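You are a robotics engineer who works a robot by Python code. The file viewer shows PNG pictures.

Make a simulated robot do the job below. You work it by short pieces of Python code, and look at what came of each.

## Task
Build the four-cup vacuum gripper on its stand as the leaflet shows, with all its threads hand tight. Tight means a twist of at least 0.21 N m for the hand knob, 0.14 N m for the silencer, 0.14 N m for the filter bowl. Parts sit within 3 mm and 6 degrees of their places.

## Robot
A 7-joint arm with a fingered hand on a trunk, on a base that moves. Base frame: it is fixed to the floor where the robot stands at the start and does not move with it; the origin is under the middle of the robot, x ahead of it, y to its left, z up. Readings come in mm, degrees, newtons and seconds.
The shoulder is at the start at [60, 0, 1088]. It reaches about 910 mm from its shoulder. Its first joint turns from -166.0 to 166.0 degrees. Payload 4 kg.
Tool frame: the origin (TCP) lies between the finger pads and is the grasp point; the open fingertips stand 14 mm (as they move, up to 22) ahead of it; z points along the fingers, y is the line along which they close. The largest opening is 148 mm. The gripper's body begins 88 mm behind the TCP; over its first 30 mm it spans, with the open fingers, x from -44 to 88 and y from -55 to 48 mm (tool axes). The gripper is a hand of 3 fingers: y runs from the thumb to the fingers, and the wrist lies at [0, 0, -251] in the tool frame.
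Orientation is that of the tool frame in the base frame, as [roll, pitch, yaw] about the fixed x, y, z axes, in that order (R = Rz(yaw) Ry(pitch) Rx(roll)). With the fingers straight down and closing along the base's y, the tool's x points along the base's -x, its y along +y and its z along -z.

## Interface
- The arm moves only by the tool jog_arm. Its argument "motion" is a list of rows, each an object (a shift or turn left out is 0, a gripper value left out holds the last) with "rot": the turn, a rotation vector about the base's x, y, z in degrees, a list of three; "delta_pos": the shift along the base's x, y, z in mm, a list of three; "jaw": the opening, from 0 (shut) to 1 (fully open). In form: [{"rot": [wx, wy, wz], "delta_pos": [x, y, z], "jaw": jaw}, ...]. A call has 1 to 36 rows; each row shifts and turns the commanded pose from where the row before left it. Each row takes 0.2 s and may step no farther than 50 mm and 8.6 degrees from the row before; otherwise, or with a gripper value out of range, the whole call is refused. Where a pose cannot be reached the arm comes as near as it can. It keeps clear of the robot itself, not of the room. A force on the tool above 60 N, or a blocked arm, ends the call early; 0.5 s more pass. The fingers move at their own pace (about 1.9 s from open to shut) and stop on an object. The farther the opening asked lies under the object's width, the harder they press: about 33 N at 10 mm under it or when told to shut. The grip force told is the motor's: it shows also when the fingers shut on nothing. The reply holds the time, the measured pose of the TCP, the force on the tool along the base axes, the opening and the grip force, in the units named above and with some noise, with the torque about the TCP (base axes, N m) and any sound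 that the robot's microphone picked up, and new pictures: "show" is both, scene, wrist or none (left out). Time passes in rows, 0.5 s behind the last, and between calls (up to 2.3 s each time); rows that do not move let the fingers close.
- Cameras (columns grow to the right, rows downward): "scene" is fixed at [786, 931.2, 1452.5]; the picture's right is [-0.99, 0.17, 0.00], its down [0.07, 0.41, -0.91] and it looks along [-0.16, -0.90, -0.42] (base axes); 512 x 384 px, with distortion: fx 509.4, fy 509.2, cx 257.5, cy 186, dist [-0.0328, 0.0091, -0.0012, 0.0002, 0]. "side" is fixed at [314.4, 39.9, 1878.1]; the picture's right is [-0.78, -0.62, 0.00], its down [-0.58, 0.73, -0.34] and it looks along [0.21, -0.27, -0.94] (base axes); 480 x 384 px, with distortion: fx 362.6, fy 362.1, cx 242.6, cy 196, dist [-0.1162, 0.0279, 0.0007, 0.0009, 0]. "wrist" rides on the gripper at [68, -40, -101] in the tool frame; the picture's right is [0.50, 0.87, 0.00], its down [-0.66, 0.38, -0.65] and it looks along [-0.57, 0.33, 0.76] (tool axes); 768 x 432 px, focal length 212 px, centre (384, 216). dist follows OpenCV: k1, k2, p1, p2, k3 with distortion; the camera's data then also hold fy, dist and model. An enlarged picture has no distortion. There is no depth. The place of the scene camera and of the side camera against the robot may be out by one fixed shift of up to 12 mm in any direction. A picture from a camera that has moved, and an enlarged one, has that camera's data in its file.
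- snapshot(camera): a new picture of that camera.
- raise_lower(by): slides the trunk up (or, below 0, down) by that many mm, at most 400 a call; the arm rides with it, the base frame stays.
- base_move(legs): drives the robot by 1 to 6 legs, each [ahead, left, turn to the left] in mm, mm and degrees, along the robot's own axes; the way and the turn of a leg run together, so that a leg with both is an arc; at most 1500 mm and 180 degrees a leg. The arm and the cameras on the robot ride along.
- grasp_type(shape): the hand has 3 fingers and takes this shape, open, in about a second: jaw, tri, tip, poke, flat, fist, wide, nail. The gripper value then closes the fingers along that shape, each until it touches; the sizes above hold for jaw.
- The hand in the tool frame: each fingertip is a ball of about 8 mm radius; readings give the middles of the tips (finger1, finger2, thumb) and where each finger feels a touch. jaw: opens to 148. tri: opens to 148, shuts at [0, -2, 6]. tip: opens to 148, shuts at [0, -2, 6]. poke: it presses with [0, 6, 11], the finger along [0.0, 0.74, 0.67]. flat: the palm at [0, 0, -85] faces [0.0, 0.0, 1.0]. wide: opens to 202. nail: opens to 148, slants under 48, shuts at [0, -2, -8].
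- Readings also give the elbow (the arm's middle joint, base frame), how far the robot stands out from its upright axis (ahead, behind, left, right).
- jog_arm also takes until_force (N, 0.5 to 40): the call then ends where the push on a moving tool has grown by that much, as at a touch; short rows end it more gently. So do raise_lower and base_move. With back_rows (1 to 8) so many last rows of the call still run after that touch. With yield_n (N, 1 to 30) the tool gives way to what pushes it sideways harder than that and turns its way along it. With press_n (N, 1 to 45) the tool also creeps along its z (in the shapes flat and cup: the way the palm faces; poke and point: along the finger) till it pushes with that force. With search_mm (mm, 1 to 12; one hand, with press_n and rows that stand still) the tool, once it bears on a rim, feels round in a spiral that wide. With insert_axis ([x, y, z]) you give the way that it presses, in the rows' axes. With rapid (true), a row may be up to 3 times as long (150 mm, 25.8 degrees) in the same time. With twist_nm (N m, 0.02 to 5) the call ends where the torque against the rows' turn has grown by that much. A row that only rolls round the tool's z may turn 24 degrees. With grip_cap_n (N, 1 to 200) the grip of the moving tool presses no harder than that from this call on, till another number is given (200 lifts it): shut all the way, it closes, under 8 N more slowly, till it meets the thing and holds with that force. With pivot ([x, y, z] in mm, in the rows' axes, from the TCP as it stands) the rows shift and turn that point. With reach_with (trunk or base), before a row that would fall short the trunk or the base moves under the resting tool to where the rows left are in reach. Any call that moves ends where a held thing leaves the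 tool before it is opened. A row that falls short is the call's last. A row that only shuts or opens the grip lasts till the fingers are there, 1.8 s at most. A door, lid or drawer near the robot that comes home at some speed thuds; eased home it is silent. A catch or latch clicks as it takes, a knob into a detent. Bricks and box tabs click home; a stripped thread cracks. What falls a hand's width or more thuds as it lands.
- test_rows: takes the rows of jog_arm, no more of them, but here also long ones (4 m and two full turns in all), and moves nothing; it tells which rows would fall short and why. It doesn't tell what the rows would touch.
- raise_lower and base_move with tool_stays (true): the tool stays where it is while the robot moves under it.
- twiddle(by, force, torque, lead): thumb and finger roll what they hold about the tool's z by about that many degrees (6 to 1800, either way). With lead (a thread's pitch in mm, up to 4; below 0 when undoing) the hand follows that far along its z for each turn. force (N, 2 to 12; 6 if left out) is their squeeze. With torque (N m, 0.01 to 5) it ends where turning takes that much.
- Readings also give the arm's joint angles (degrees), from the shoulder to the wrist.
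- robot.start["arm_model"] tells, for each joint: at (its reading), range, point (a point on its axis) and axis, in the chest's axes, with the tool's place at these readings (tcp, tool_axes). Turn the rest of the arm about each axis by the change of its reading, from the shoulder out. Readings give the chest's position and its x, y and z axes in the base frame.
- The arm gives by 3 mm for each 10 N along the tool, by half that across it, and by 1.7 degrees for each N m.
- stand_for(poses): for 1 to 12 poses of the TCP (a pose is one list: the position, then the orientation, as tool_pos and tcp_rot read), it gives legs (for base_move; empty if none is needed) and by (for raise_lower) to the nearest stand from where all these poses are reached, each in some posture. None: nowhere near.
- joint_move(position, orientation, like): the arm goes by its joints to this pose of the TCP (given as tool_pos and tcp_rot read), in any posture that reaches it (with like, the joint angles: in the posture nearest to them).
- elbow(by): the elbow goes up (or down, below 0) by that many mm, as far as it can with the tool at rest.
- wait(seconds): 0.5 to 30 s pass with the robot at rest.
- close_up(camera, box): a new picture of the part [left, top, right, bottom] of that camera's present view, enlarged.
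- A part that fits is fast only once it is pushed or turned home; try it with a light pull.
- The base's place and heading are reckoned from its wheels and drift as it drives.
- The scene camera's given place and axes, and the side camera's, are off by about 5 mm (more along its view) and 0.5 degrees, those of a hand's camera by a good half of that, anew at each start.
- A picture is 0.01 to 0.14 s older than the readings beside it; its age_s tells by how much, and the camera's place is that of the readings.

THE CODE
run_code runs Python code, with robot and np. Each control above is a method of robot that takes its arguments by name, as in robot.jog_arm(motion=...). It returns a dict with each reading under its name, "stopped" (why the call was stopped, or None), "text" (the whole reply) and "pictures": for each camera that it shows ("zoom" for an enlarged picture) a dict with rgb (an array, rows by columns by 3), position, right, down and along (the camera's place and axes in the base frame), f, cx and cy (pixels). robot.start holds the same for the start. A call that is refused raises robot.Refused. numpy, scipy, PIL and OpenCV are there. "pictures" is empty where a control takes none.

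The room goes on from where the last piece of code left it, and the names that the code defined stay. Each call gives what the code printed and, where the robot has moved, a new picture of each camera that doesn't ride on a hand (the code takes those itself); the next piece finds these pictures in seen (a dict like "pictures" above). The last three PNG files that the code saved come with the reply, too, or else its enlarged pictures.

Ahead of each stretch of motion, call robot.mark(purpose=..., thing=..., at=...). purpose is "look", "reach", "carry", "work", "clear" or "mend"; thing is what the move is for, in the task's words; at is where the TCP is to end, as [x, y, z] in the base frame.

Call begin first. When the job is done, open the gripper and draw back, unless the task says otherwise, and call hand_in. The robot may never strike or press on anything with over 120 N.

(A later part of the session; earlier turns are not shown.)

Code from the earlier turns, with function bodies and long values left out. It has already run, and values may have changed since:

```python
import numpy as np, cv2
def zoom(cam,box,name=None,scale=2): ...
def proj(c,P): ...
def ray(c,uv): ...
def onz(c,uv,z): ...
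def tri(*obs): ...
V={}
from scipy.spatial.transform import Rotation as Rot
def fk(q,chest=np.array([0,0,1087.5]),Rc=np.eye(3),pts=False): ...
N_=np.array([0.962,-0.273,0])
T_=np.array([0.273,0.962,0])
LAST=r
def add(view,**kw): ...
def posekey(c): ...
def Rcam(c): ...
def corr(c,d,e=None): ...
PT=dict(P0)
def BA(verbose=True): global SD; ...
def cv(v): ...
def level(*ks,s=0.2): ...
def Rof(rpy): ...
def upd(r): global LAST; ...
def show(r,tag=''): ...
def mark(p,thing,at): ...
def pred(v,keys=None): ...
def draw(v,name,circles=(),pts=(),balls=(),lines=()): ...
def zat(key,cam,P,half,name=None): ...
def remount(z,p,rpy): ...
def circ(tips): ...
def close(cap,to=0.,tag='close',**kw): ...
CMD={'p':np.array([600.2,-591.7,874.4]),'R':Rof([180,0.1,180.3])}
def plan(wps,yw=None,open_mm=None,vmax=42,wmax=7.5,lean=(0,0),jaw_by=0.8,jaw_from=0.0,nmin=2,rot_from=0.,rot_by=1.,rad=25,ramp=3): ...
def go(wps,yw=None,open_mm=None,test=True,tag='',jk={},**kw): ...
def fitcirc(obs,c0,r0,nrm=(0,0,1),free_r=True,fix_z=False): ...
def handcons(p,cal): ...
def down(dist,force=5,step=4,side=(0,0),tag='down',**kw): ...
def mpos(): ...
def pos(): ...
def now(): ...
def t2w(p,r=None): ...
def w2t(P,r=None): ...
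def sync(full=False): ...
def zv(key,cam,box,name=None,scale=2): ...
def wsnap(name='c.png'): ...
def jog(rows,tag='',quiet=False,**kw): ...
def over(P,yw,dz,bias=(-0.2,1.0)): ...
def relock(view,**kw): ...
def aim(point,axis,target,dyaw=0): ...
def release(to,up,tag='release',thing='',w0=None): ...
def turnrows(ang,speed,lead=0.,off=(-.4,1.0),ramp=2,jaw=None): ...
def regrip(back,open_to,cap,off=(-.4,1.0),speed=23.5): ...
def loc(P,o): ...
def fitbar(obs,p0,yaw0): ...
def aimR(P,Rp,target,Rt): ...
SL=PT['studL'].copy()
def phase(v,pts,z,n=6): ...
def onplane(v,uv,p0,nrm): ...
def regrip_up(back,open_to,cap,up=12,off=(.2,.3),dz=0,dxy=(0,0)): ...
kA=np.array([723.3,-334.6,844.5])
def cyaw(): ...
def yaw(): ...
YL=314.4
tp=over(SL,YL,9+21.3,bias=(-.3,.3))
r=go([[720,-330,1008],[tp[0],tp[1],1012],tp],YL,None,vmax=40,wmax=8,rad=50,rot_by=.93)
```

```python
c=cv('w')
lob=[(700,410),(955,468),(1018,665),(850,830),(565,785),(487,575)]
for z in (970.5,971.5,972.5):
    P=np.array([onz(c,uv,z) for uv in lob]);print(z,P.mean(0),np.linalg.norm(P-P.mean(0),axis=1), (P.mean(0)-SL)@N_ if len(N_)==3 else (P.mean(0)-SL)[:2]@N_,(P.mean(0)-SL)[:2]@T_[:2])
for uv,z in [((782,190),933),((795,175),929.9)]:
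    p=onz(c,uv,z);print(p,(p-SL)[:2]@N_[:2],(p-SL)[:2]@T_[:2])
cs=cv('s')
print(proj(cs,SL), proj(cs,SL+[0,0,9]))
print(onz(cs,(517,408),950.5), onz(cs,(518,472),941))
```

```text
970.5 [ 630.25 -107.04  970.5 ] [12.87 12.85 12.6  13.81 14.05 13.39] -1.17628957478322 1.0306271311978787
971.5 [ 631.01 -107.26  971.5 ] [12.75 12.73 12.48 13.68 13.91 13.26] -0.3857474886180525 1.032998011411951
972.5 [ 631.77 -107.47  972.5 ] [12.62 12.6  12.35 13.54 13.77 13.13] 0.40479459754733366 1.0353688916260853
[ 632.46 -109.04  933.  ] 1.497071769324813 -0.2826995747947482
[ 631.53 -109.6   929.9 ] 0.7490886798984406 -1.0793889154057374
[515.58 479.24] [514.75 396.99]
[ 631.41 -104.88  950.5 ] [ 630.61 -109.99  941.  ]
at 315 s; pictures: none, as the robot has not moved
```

```python
sd=-1.1*np.array(T_[:2])
mark('carry','hand knob',CMD['p']+[sd[0],sd[1],-15])
r=down(19,4,2.5,side=sd)
print(circ(r['fingertips']))
zat('s','scene',pos()-np.array([0,0,15]),22,'b.png')
```

```text
down t 317.1 pos [630.7, -108.4, 957.6] rot [180.0, -0.2, -46.4] F [0.9, -0.5, 1.7] T [0.03, 0.01, 0.01] w 28.0 g 11.4 stop stopped in row 8: the force on the tool changed by as much as was asked; the commanded pose now lies on the row's line, as far along as the tool got
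   q [-137.7, -69.4, -91.8, 111.7, -71.5, 81.0, -156.2] tips [[17.2, 8.7, 5.1], [-18.3, 9.5, 4.5], [0.0, -19.8, 5.4]] trunk [-565.0, 25.0]
   | touch: [[11.0, 7.5, 5.0], [-14.0, 5.8, 4.8], [0.8, -15.3, 5.2]]
   | joints allow a turn about the tool's z of: [360.0, -20.0]
   | stopped in row 8: the force on the tool changed by as much as was asked; the commanded pose now lies on the row's line, as far along as the tool got
   cmd [ 631.22 -109.42  957.6 ] meas-cmd [-0.02  1.37  0.  ] [-0.14 -0.14 -0.8 ]
(array([-0.75,  0.09]), np.float64(19.90882367702708))
at 317 s; pictures: scene, side, b.png
```

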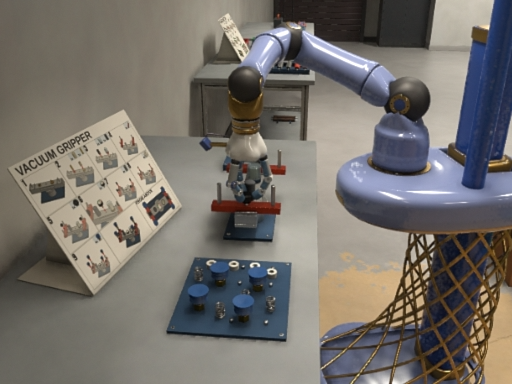

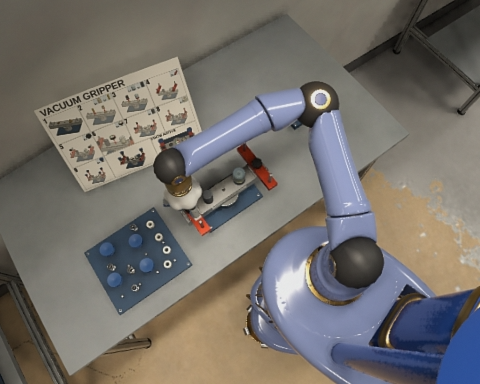

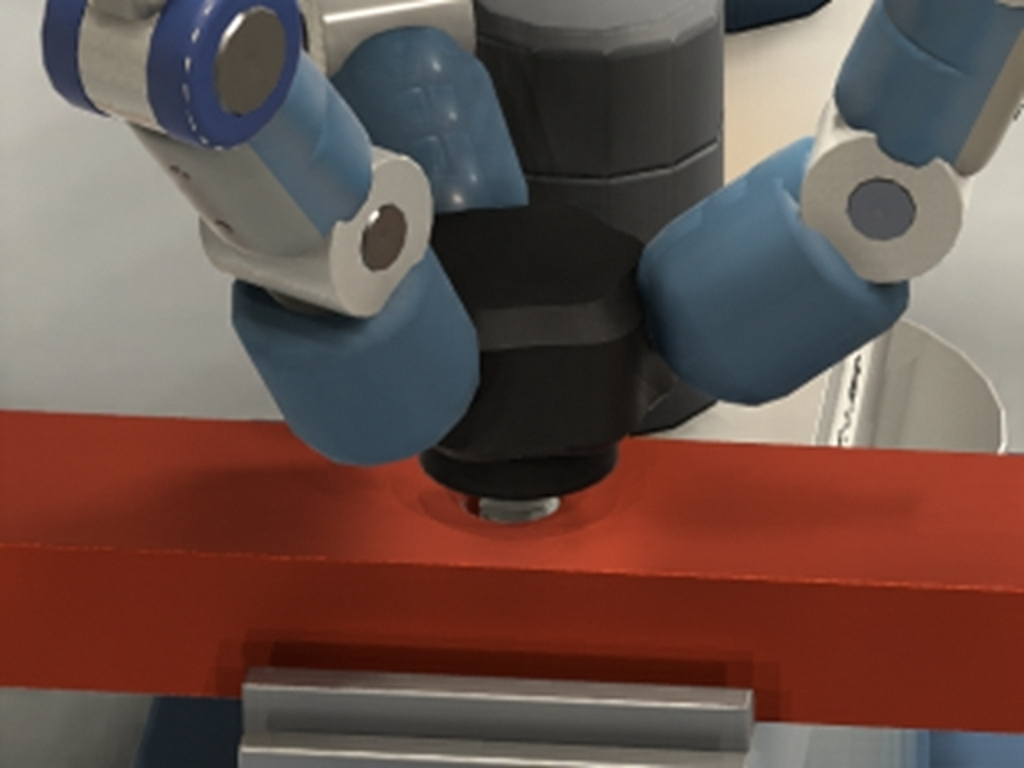

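```python
mark('work','hand knob',CMD['p']-[0,0,5])
r=jog(turnrows(300,22,1.3,off=(.2,.3)),twist_nm=0.15)
print(circ(r['fingertips']))
zat('s','scene',pos()-np.array([0,0,15]),22,'b.png')
```

```text
t 320.6 pos [631.2, -108.0, 956.0] rot [-179.9, 0.0, 13.5] F [3.0, 2.5, -1.6] T [0.02, 0.0, 0.02] w 27.6 g 12.1 stop None
   q [-147.3, -40.8, -119.5, 111.8, -44.1, 54.4, 126.1] tips [[17.2, 8.7, 5.1], [-17.0, 8.2, 5.0], [-0.8, -18.9, 4.3]] trunk [-565.0, 25.0]
   | touch: [[12.3, 7.0, 5.3], [-12.9, 4.6, 5.3], [0.8, -14.5, 4.8]]
   | joints allow a turn about the tool's z of: [60.0, -320.0]
   cmd [ 630.88 -109.53  956.52] meas-cmd [ 0.82  1.88 -0.52] [ 0.1   0.02 -0.9 ]
(array([0.22, 0.1 ]), np.float64(19.03048663343752))
at 321 s; pictures: scene, side, b.png
```

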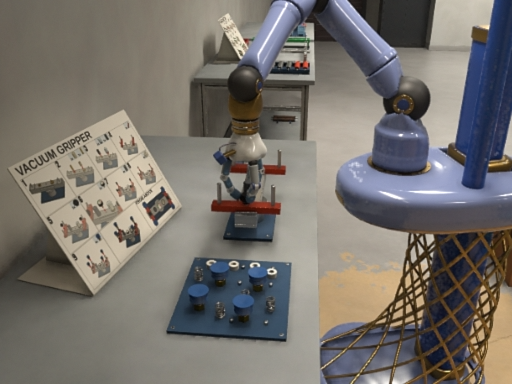

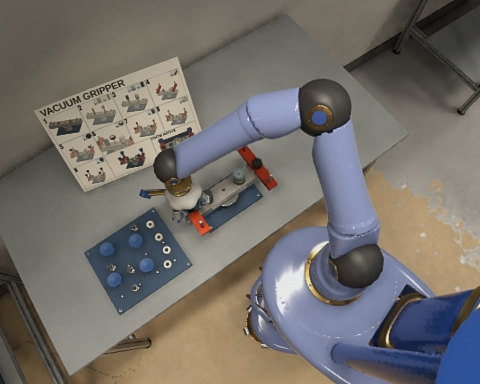

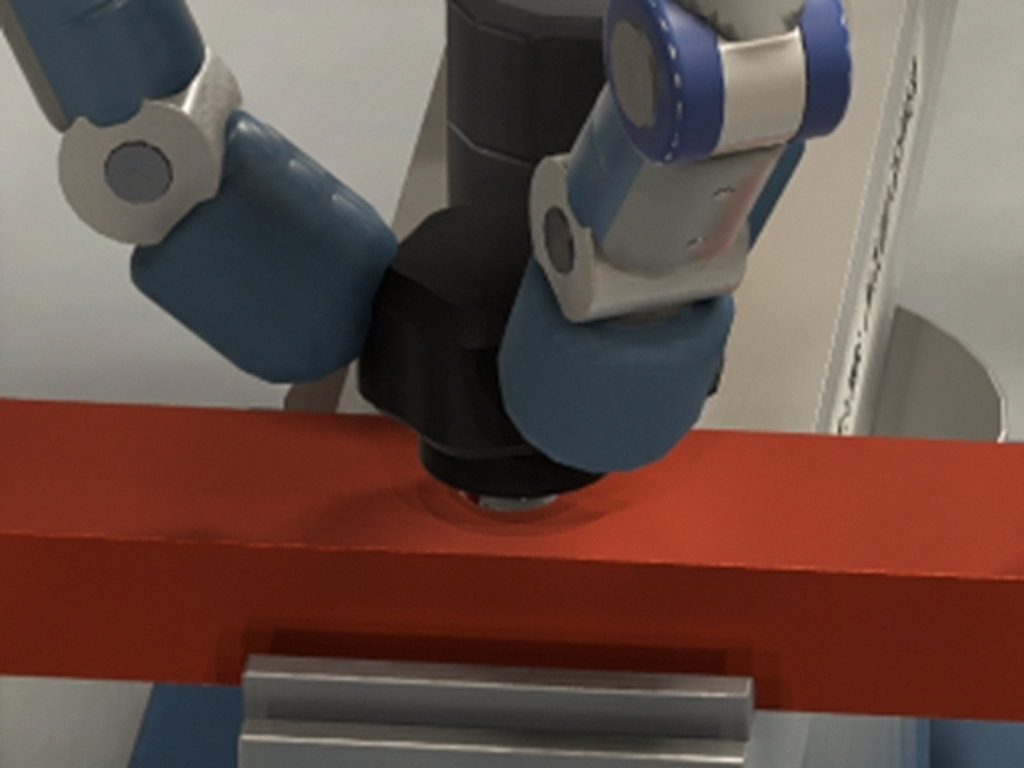

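```python
r=regrip_up(300,33,10,dxy=(.3,.4),dz=0.3)
r=jog(turnrows(300,22,1.3,off=(.2,.3)),twist_nm=0.15)
if r['stopped'] is None:
    r=regrip_up(300,33,10,dz=0.3)
    r=jog(turnrows(300,22,1.3,off=(.2,.3)),twist_nm=0.15)
zat('s','scene',pos()-np.array([0,0,15]),22,'b.png')
```

```text
regrip pos [628.3, -107.8, 955.6] w 26.5 g 7.1 F [0.1, -1.3, -0.3] T [0.0, 0.01, 0.02] circle (array([ 0.65, -2.07]), np.float64(19.74894637816158)) None
 t 331.1 pos [629.9, -107.2, 953.8] rot [-180.0, 0.0, 13.8] F [1.7, -0.4, -0.4] T [0.01, -0.05, -0.01] w 26.4 g 9.0 stop None
   q [-147.2, -41.2, -119.1, 112.0, -45.1, 54.6, 126.8] tips [[16.9, 9.3, 6.0], [-16.1, 8.4, 5.3], [0.4, -20.1, 5.0]] trunk [-565.0, 25.0]
   | touch: [[10.9, 7.3, 5.7], [-11.4, 5.6, 5.0], [1.0, -14.4, 5.0]]
   | joints allow a turn about the tool's z of: [60.0, -320.0]
   cmd [ 631.18 -109.13  955.73] meas-cmd [-0.78  2.28 -1.93] [ 0.   0.  -0.6]
regrip pos [630.8, -107.6, 955.6] w 23.0 g 7.4 F [0.9, 1.2, 0.5] T [0.0, 0.0, 0.02] circle (array([-1.27, -0.65]), np.float64(19.47046412253881)) None
 t 340.6 pos [630.0, -108.1, 953.6] rot [179.9, 0.0, 13.9] F [1.8, 1.8, 1.6] T [0.02, -0.06, 0.04] w 22.6 g 8.6 stop None
   q [-147.7, -41.0, -119.8, 111.8, -44.7, 54.4, 126.4] tips [[15.7, 8.9, 5.4], [-17.3, 10.4, 5.2], [-0.2, -19.0, 6.0]] trunk [-565.0, 25.0]
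   | touch: [[11.2, 7.1, 6.0], [-11.8, 5.7, 5.8], [-0.1, -13.6, 6.4]]
   | joints allow a turn about the tool's z of: [60.0, -320.0]
   cmd [ 631.18 -109.13  954.95] meas-cmd [-0.68  1.38 -1.35] [-0.1  -0.02 -0.5 ]
at 341 s; pictures: scene, side, b.png
```

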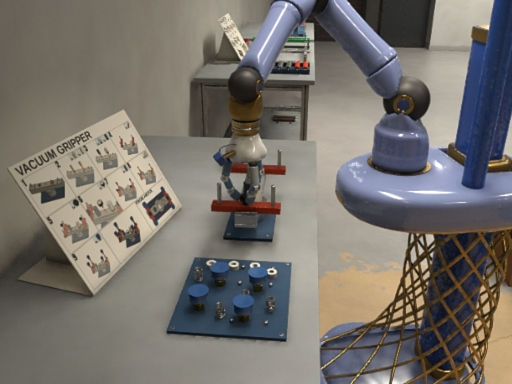

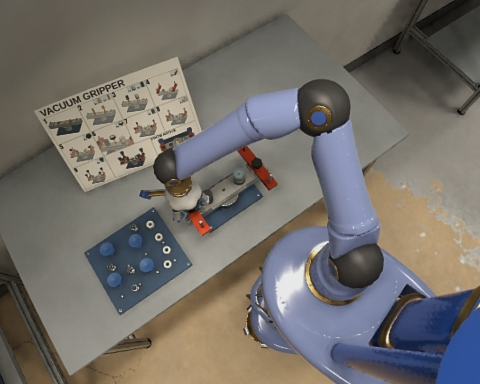

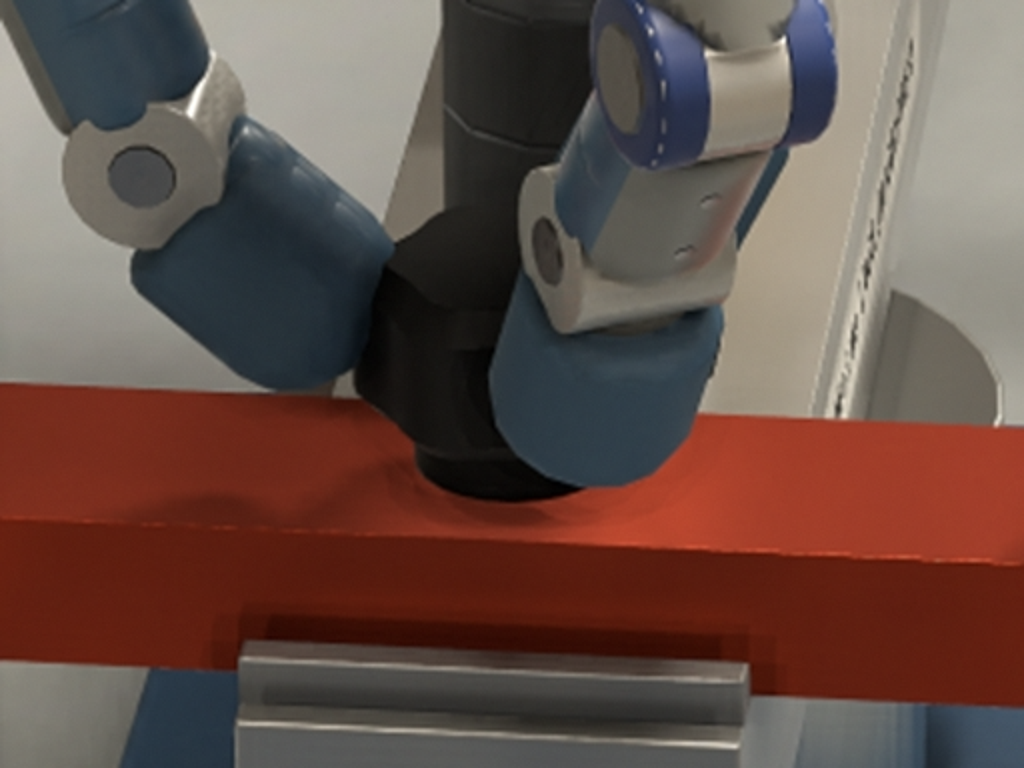

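```python
r=regrip_up(300,33,12,dz=0.5,dxy=(.2,.2))
r=jog(turnrows(300,22,1.3,off=(.2,.3)),twist_nm=0.15)
if r['stopped'] is None:
    r=regrip_up(300,33,22,dz=0.3)
    r=jog(turnrows(195,16,1.25,off=(.2,.3),ramp=1)+turnrows(105,5,1.25,off=(.2,.3),ramp=0),twist_nm=0.26)
zat('s','scene',pos()-np.array([0,0,15]),22,'b.png')
```

```text
regrip pos [630.1, -107.5, 954.2] w 23.8 g 8.4 F [0.2, 0.4, -0.5] T [0.04, 0.0, 0.05] circle (array([ 0.9 , -0.21]), np.float64(18.821282231612)) None
 t 350.1 pos [629.8, -106.8, 952.5] rot [-179.8, -0.1, 13.8] F [-0.1, 2.4, 0.6] T [0.02, 0.02, 0.01] w 25.5 g 11.9 stop None
   q [-147.0, -41.8, -119.0, 112.0, -45.5, 54.5, 126.9] tips [[16.1, 9.6, 4.7], [-16.1, 8.9, 4.9], [-0.1, -18.9, 4.3]] trunk [-565.0, 25.0]
   | touch: [[10.9, 8.3, 4.5], [-11.6, 6.2, 5.6], [-0.1, -14.1, 4.4]]
   | joints allow a turn about the tool's z of: [60.0, -320.0]
   cmd [ 631.38 -108.93  954.37] meas-cmd [-1.08  2.48 -1.87] [ 0.22 -0.05 -0.6 ]
regrip pos [630.1, -107.1, 952.7] w 24.2 g 15.3 F [-0.8, 0.7, -1.0] T [-0.01, 0.0, 0.04] circle (array([-0.17, -0.13]), np.float64(18.768423901192243)) None
 t 364.1 pos [630.8, -110.0, 951.2] rot [-179.9, 0.2, 22.1] F [0.2, 0.6, 0.4] T [0.05, 0.01, 0.27] w 24.1 g 22.3 stop stopped in row 34: the torque grew by the amount asked; the commanded pose is now the measured one
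   q [-147.4, -41.8, -119.3, 111.8, -45.4, 54.7, 118.4] tips [[16.9, 8.2, 4.6], [-14.5, 9.5, 4.8], [-0.1, -18.9, 4.3]] trunk [-565.0, 25.0]
   | touch: [[12.1, 6.8, 4.8], [-11.0, 6.1, 5.4], [1.6, -14.1, 4.9]]
   | joints allow a turn about the tool's z of: [70.0, -310.0]
   | stopped in row 34: the torque grew by the amount asked; the commanded pose is now the measured one
   cmd [ 631.73 -110.01  951.2 ] meas-cmd [-0.43  0.36  0.  ] [0. 0. 0.]
at 364 s; pictures: scene, side, b.png
```

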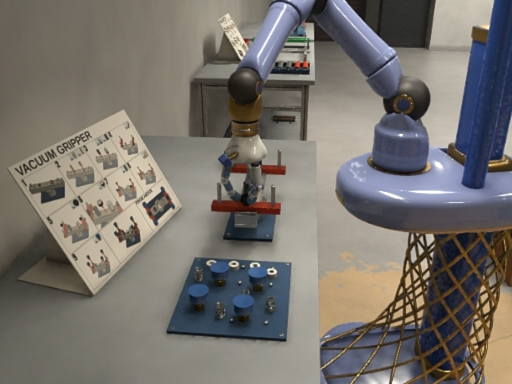

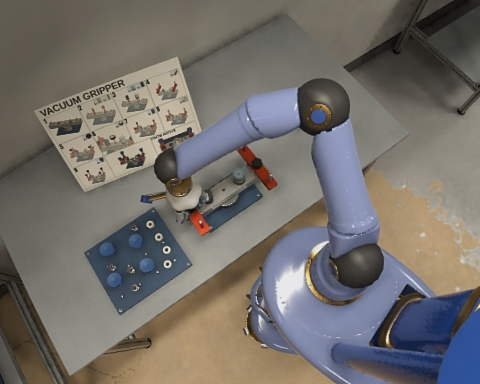

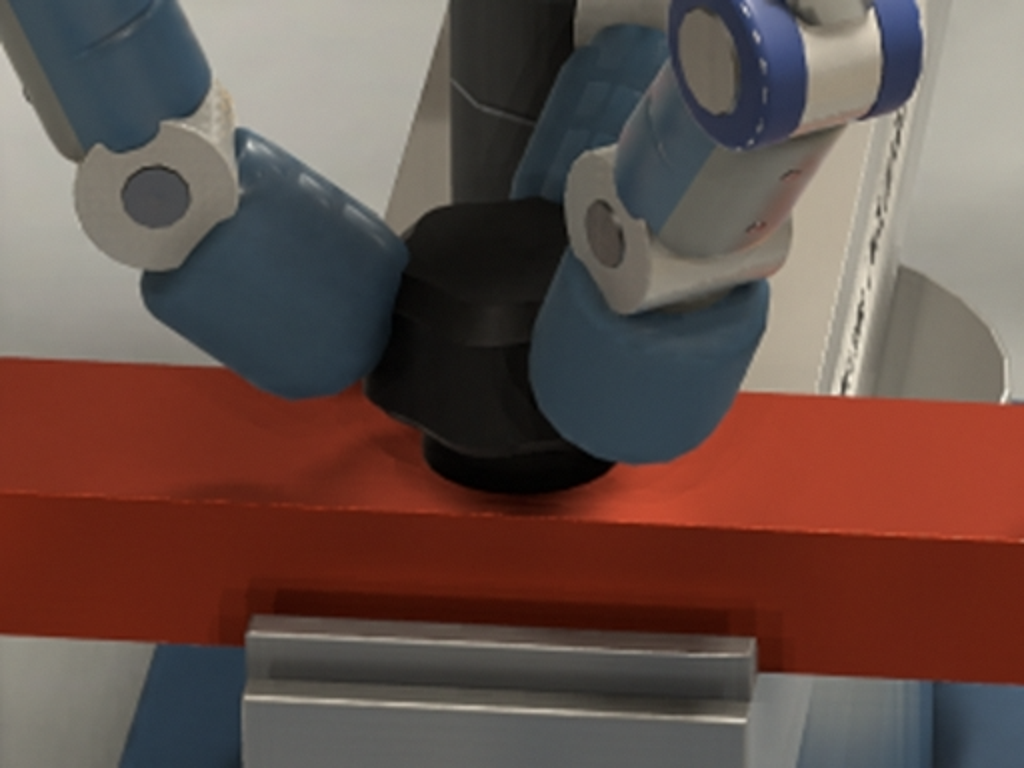

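```python
r=jog(turnrows(6,2,1.25,off=(.2,.3),ramp=0),twist_nm=0.05)
print(r['text'][-300:])
for k,c in V.items():
    try:
        uv=proj(cv(k),PT['gauge']);h,w=c['rgb'].shape[:2]
        if 0<uv[0]<w and 0<uv[1]<h and (PT['gauge']-c['position'])@np.array(c['along'])>0: print(k,c.get('cam'),np.round(uv),(w,h),round(c['f']/np.linalg.norm(PT['gauge']-c['position']),2))
    except Exception as e: print(k,e)
```

```text
t 365.2 pos [630.9, -109.9, 951.2] rot [-179.9, 0.3, 19.3] F [-0.9, 0.6, 0.5] T [0.04, 0.0, 0.32] w 24.2 g 22.3 stop stopped in row 3: the torque grew by the amount asked; the commanded pose is now the measured one
   q [-147.6, -41.5, -119.9, 111.7, -44.8, 54.4, 120.8] tips [[15.8, 8.1, 5.0], [-14.5, 9.5, 4.8], [-0.1, -18.9, 4.3]] trunk [-565.0, 25.0]
   | touch: [[11.8, 5.2, 4.5], [-11.8, 6.3, 5.0], [1.0, -14.2, 4.8]]
   | joints allow a turn about the tool's z of: [60.0, -310.0]
   | stopped in row 3: the torque grew by the amount asked; the commanded pose is now the measured one
   cmd [ 631.76 -109.98  951.2 ] meas-cmd [-0.36  0.43  0.  ] [0. 0. 0.]
x, y, heading: [160.8, -208.5, -0.0]
stands out: [549.0, 331.0, 307.0, 303.0]
chest position: [157.1, -204.7, 1129.9]
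chest axes: [[1.0, -0.0039, -0.0001], [0.0039, 1.0, -0.0002], [0.0001, 0.0002, 1.0]]
stopped in row 3: the torque grew by the amount asked; the commanded pose is now the measured one
c_far scene [313. 187.] (512, 384) 3.07
d_bar2 side [138.  57.] (480, 384) 3.34
w3a wrist [253.  64.] (768, 432) 10.72
s13 scene [293. 151.] (512, 384) 3.57
s14 scene [293. 106.] (512, 384) 3.57
s15 scene [293. 106.] (512, 384) 3.57
s16 scene [ 98. 146.] (512, 384) 3.57
s17 scene [294. 200.] (512, 384) 3.57
s18 scene [293. 106.] (512, 384) 3.57
s19 scene [293. 106.] (512, 384) 3.57
s20 scene [293. 106.] (512, 384) 3.57
s40 scene [302. 340.] (512, 384) 3.07
s41 scene [299. 255.] (512, 384) 3.07
s42 scene [299. 255.] (512, 384) 3.07
s43 scene [296. 250.] (512, 384) 3.57
s45 scene [264. 296.] (512, 384) 3.57
s46 scene [ 86. 176.] (512, 384) 6.14
s47 scene [264. 263.] (512, 384) 3.57
s48 scene [264. 263.] (512, 384) 3.57
s49 scene [264. 263.] (512, 384) 3.57
s50 scene [264. 263.] (512, 384) 3.57
s51 scene [264. 263.] (512, 384) 3.57
s52 scene [264. 263.] (512, 384) 3.57
s53 scene [264. 263.] (512, 384) 3.57
s54 scene [264. 235.] (512, 384) 3.57
at 365 s; pictures: scene, side
```

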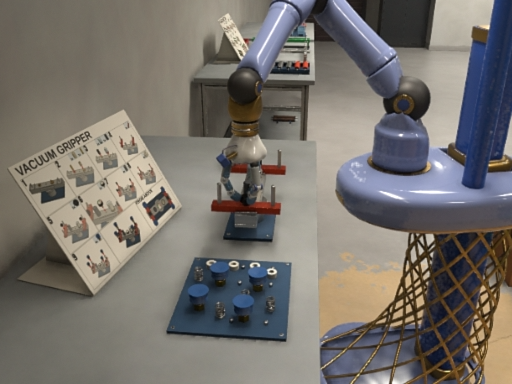

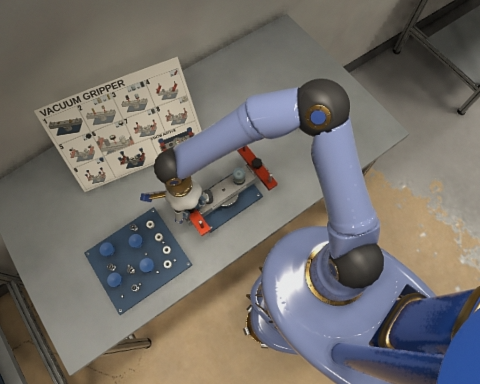

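```python
from PIL import Image
print(list(V.keys()))
Image.fromarray(V['w3a']['rgb']).resize((1536,864),Image.LANCZOS).save('a.png')
zv('lf','side',[150,122,202,164],'b.png')
zv('lf2','scene',[135,178,187,232],'c.png')
```

```text
['d_blk', 'd_man', 'd_tray', 'c_tray', 'c_far', 'c_bar', 'c_man', 'd_bar1', 'd_bar2', 'd_mid', 't1', 't2', 't3', 'w1a', 'w1b', 'w1c', 'w2a', 'w2b', 'w2c', 'w2d', 's2', 'd2', 'w2e', 's2b', 'w3a', 's3', 'w4a', 's4', 'w5a', 's5', 'w5b', 'w5c', 'w5d', 'w6a', 's6', 'w7a', 's7', 'w8a', 's8', 's9', 's10', 'w10', 'w11', 's11', 'w12', 'w13', 's13', 'w14', 's14', 's15', 'w16', 's16', 'w17', 's17', 'w18', 's18', 'w19', 's19', 'w20', 's20', 'w21', 's21', 'w22', 's22', 'w23', 's23', 'w24', 's24', 'w25', 's25', 'w26', 's26', 'd_bar1b', 'w27', 's27', 's28', 'w28', 's29', 'w29', 's30', 'w30', 's31', 's32', 'w32', 's33', 'w33', 's34', 'w34', 'd34', 's35', 'w35', 'd35', 's36', 'w36', 's37', 'w38', 's38', 'w39', 's39', 's40', 'w40', 'd40', 's41', 'w41', 'd41', 's42', 'w42', 'd42', 'w43', 's43', 'w44', 'w45', 's45', 'd45', 's46', 's47', 'w47', 's48', 'w48', 's49', 's50', 'w50', 's51', 's52', 'w52', 's53', 'w53', 's54', 'w55', 's55', 'w', 's', 'd']
at 365 s; pictures: a.png, b.png, c.png
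```

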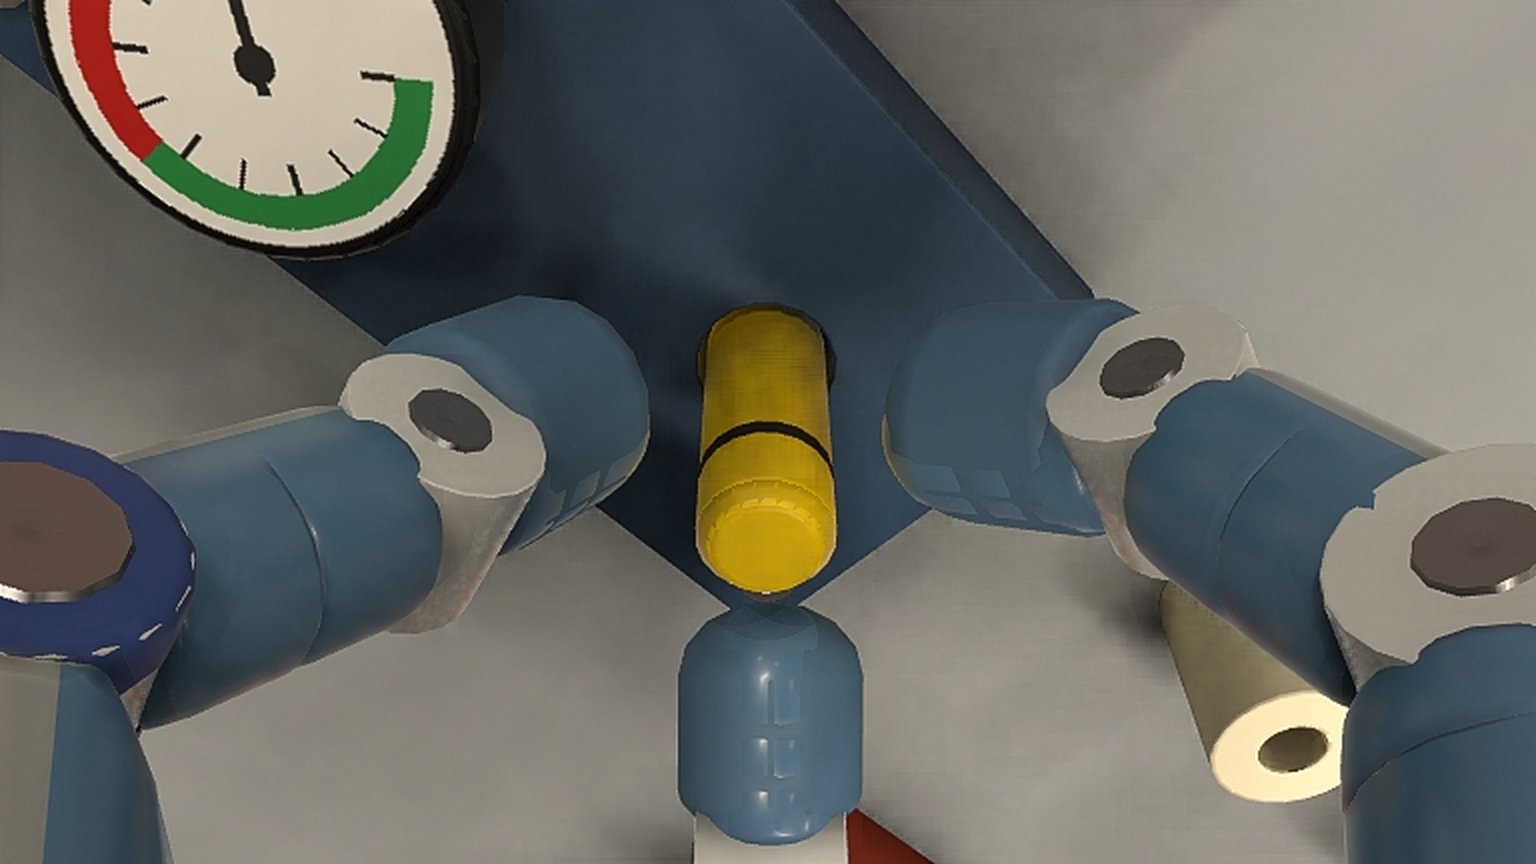

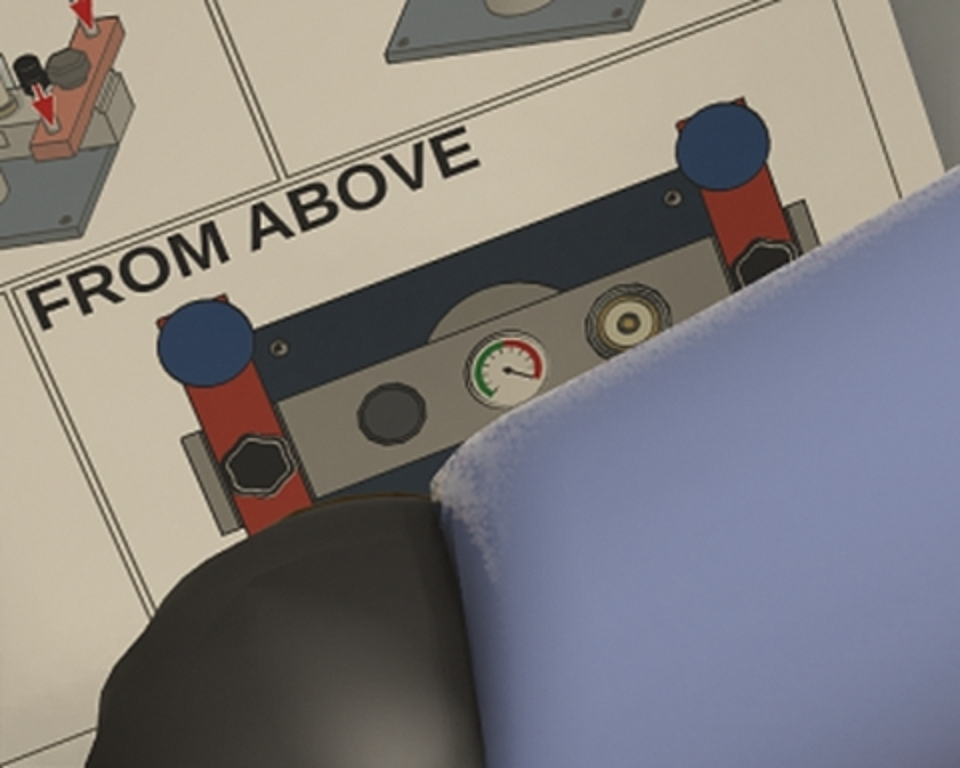

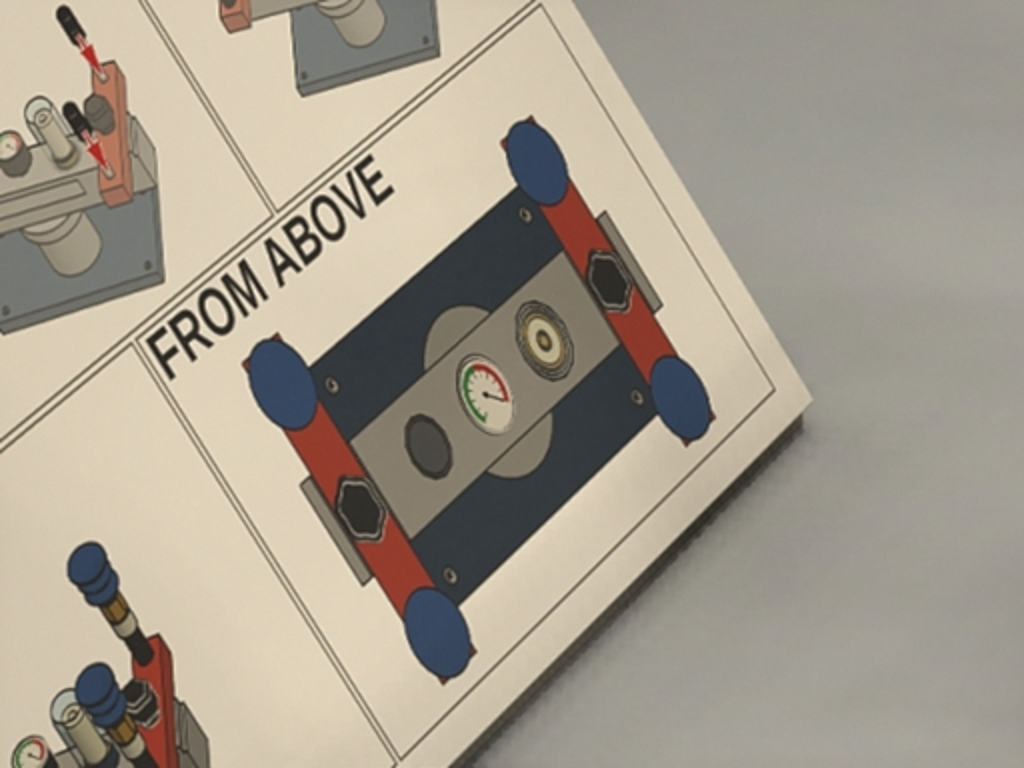

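```python
c=cv('w3a');z=866.5
C=onz(c,(254,63),z);print(C)
for i,uv in {0:(394,78),1:(384,134),2:(351,175),3:(298,193),4:(243,189),5:(183,157),6:(138,108),7:(113,46)}.items():
    p=onz(c,uv,z)-C;a=np.degrees(np.arctan2(p[1],p[0]));print(i,round(a,1),round(np.hypot(*p[:2]),1),'top az',round((a+27*i-135+180)%360-180,1))
im=V['d_bar2']['rgb'];Image.fromarray(im[:100,:160]).resize((1280,800),Image.LANCZOS).save('a.png')
im=V['s46']['rgb'];Image.fromarray(im).resize((1024,768),Image.LANCZOS).save('b.png')
im=V['c_far']['rgb'];Image.fromarray(im).resize((1024,768),Image.LANCZOS).save('c.png')
```

```text
[ 584.6  -649.81  866.5 ]
0 114.3 11.2 top az -20.7
1 88.7 11.1 top az -19.3
2 62.6 11.1 top az -18.4
3 35.6 11.1 top az -18.4
4 11.5 11.3 top az -15.5
5 -15.3 11.2 top az -15.3
6 -40.4 11.2 top az -13.4
7 -66.5 11.1 top az -12.5
at 365 s; pictures: a.png, b.png, c.png
```

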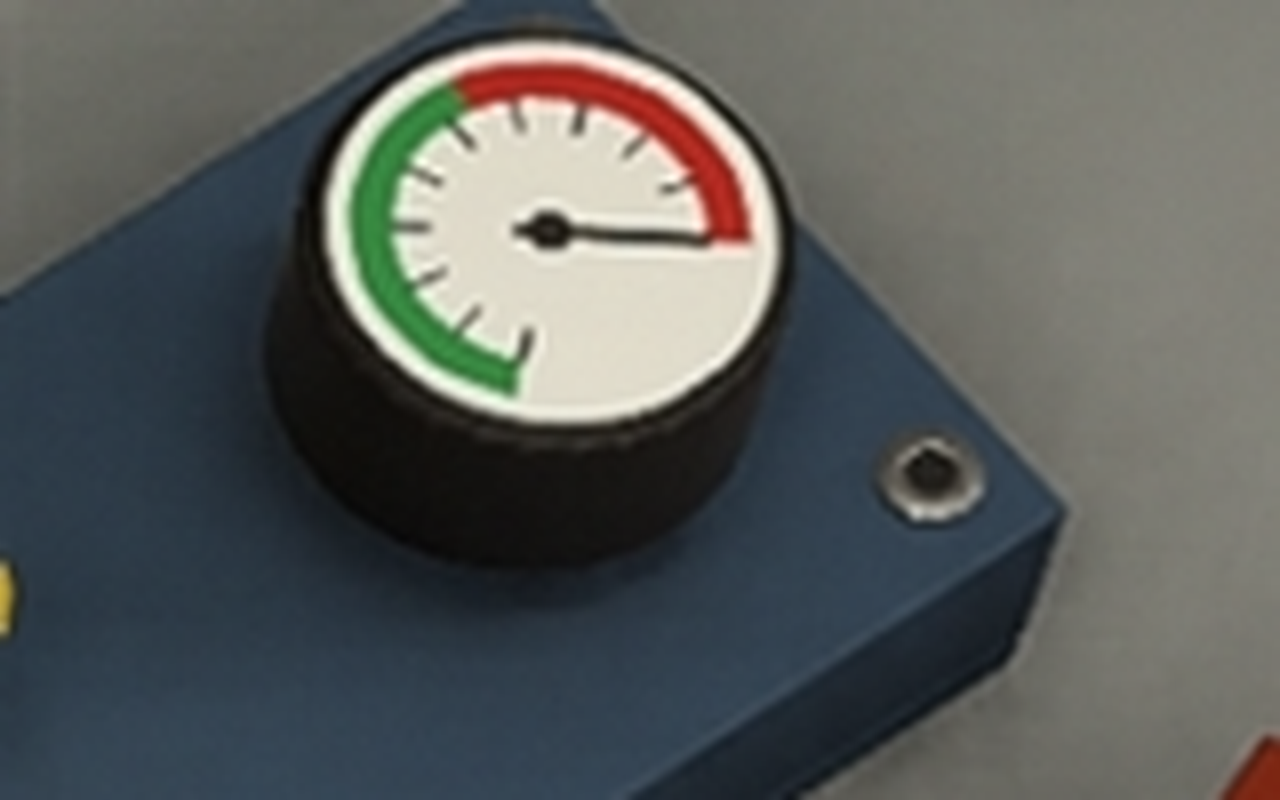

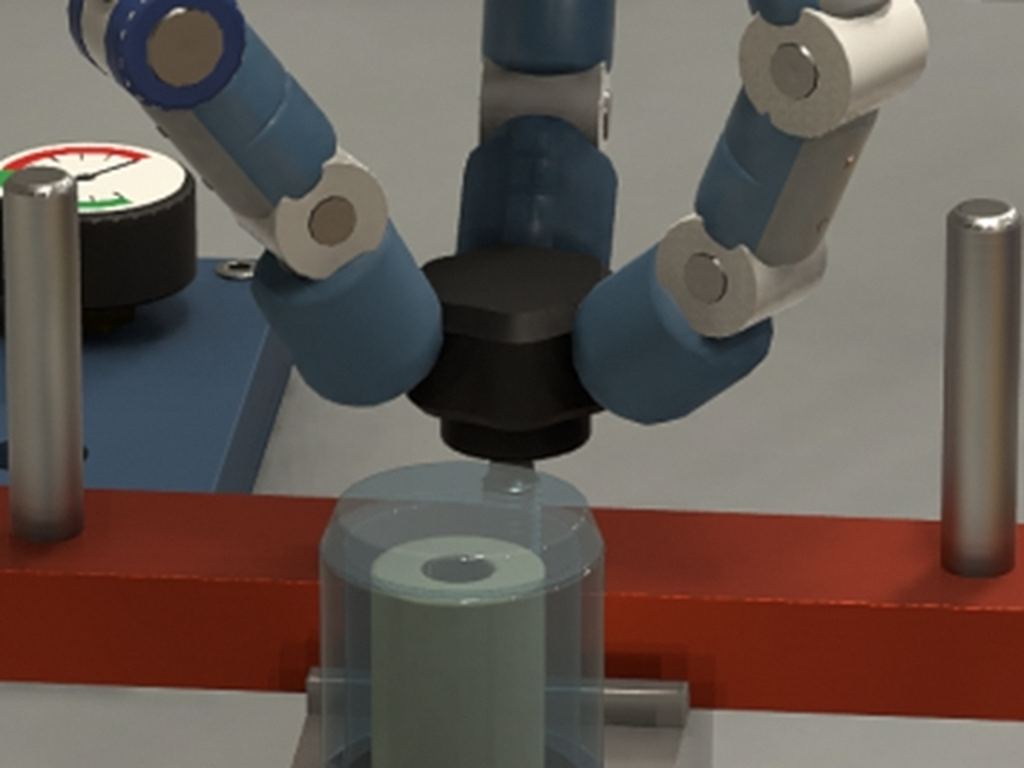

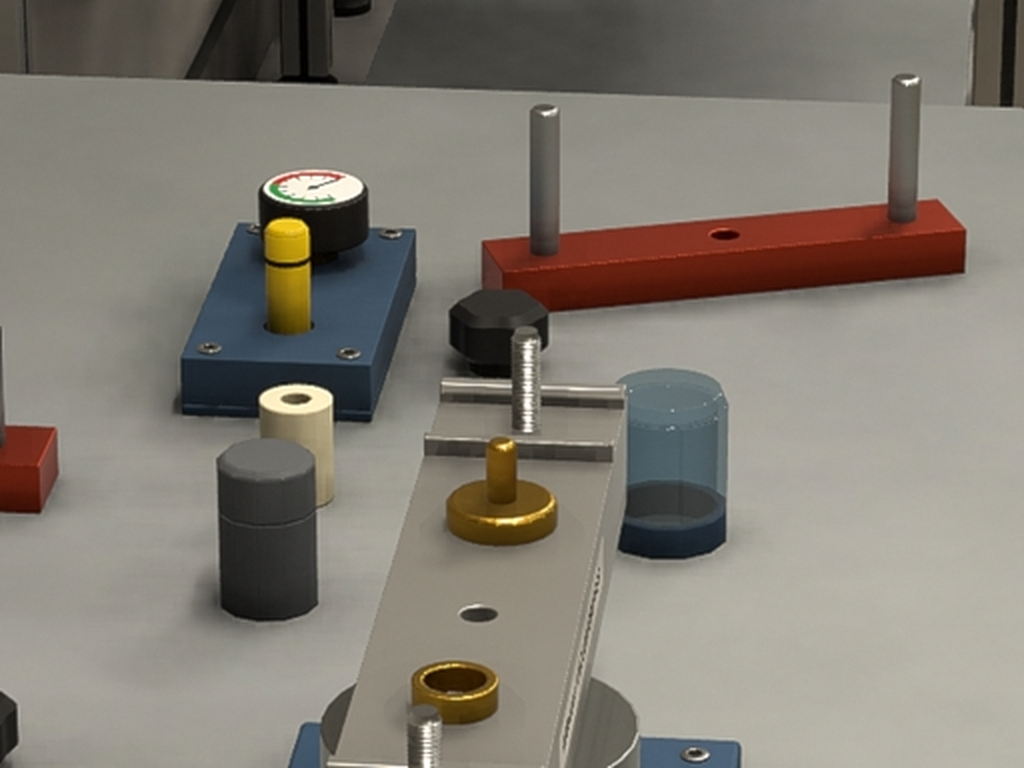

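```python
N3=np.r_[N_[:2],0];T3=np.r_[T_[:2],0]
YG=133.6;LG=tuple(-6*T3[:2])
RG=Rot.from_rotvec(np.radians([LG[0],LG[1],0]))*Rof([180,0,YG])
def tcp_for(P,R,off=(0,.3,6)): return np.array(P,float)-R.apply(off)
G=PT['gauge'].copy()
tg=tcp_for([G[0],G[1],860.3],RG);print(tg)
mark('clear','hand knob',CMD['p']+[0,0,55])
r=jog([{'jaw':32/148},{'delta_pos':[0,0,4]},{'delta_pos':[0,0,10]},{'delta_pos':[0,0,18]},{'delta_pos':[0,0,20]}],quiet=True)
print(r['tool_pos'],r['ft_force'],r['width'],r['stopped'])
mark('reach','gauge',tg)
r=go([[628,-135,1022],[600,-450,1020],[tg[0],tg[1]+5,950],tg+[0,0,26]],YG,52,lean=LG,vmax=45,rad=50,rot_by=.85)
wsnap('a.png')
zat('w','wrist',G,70,'b.png')
zat('s','scene',G+[0,0,5],22,'c.png')
```

```text
[ 583.73 -649.86  866.25]
[629.2, -109.8, 1003.9] [-0.2, -0.5, -0.4] 31.5 None
 t 372.0 pos [581.5, -647.7, 894.6] rot [177.1, 5.1, 133.0] F [0.2, -0.3, 0.0] T [-0.03, -0.02, -0.04] w 51.4 g 0.1 stop None
   q [-92.1, -72.3, -110.8, 79.9, -68.3, 67.9, -57.8] tips [[28.6, 16.4, 5.9], [-29.2, 17.5, 5.6], [0.7, -34.6, 6.4]] trunk [-565.0, 25.0]
   | joints allow a turn about the tool's z of: [240.0, -110.0]
   cmd [ 583.73 -649.86  892.25] meas-cmd [-1.73  2.51  2.35] [-0.06  0.16 -0.48]
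at 372 s; pictures: scene, side, a.png, b.png, c.png
```

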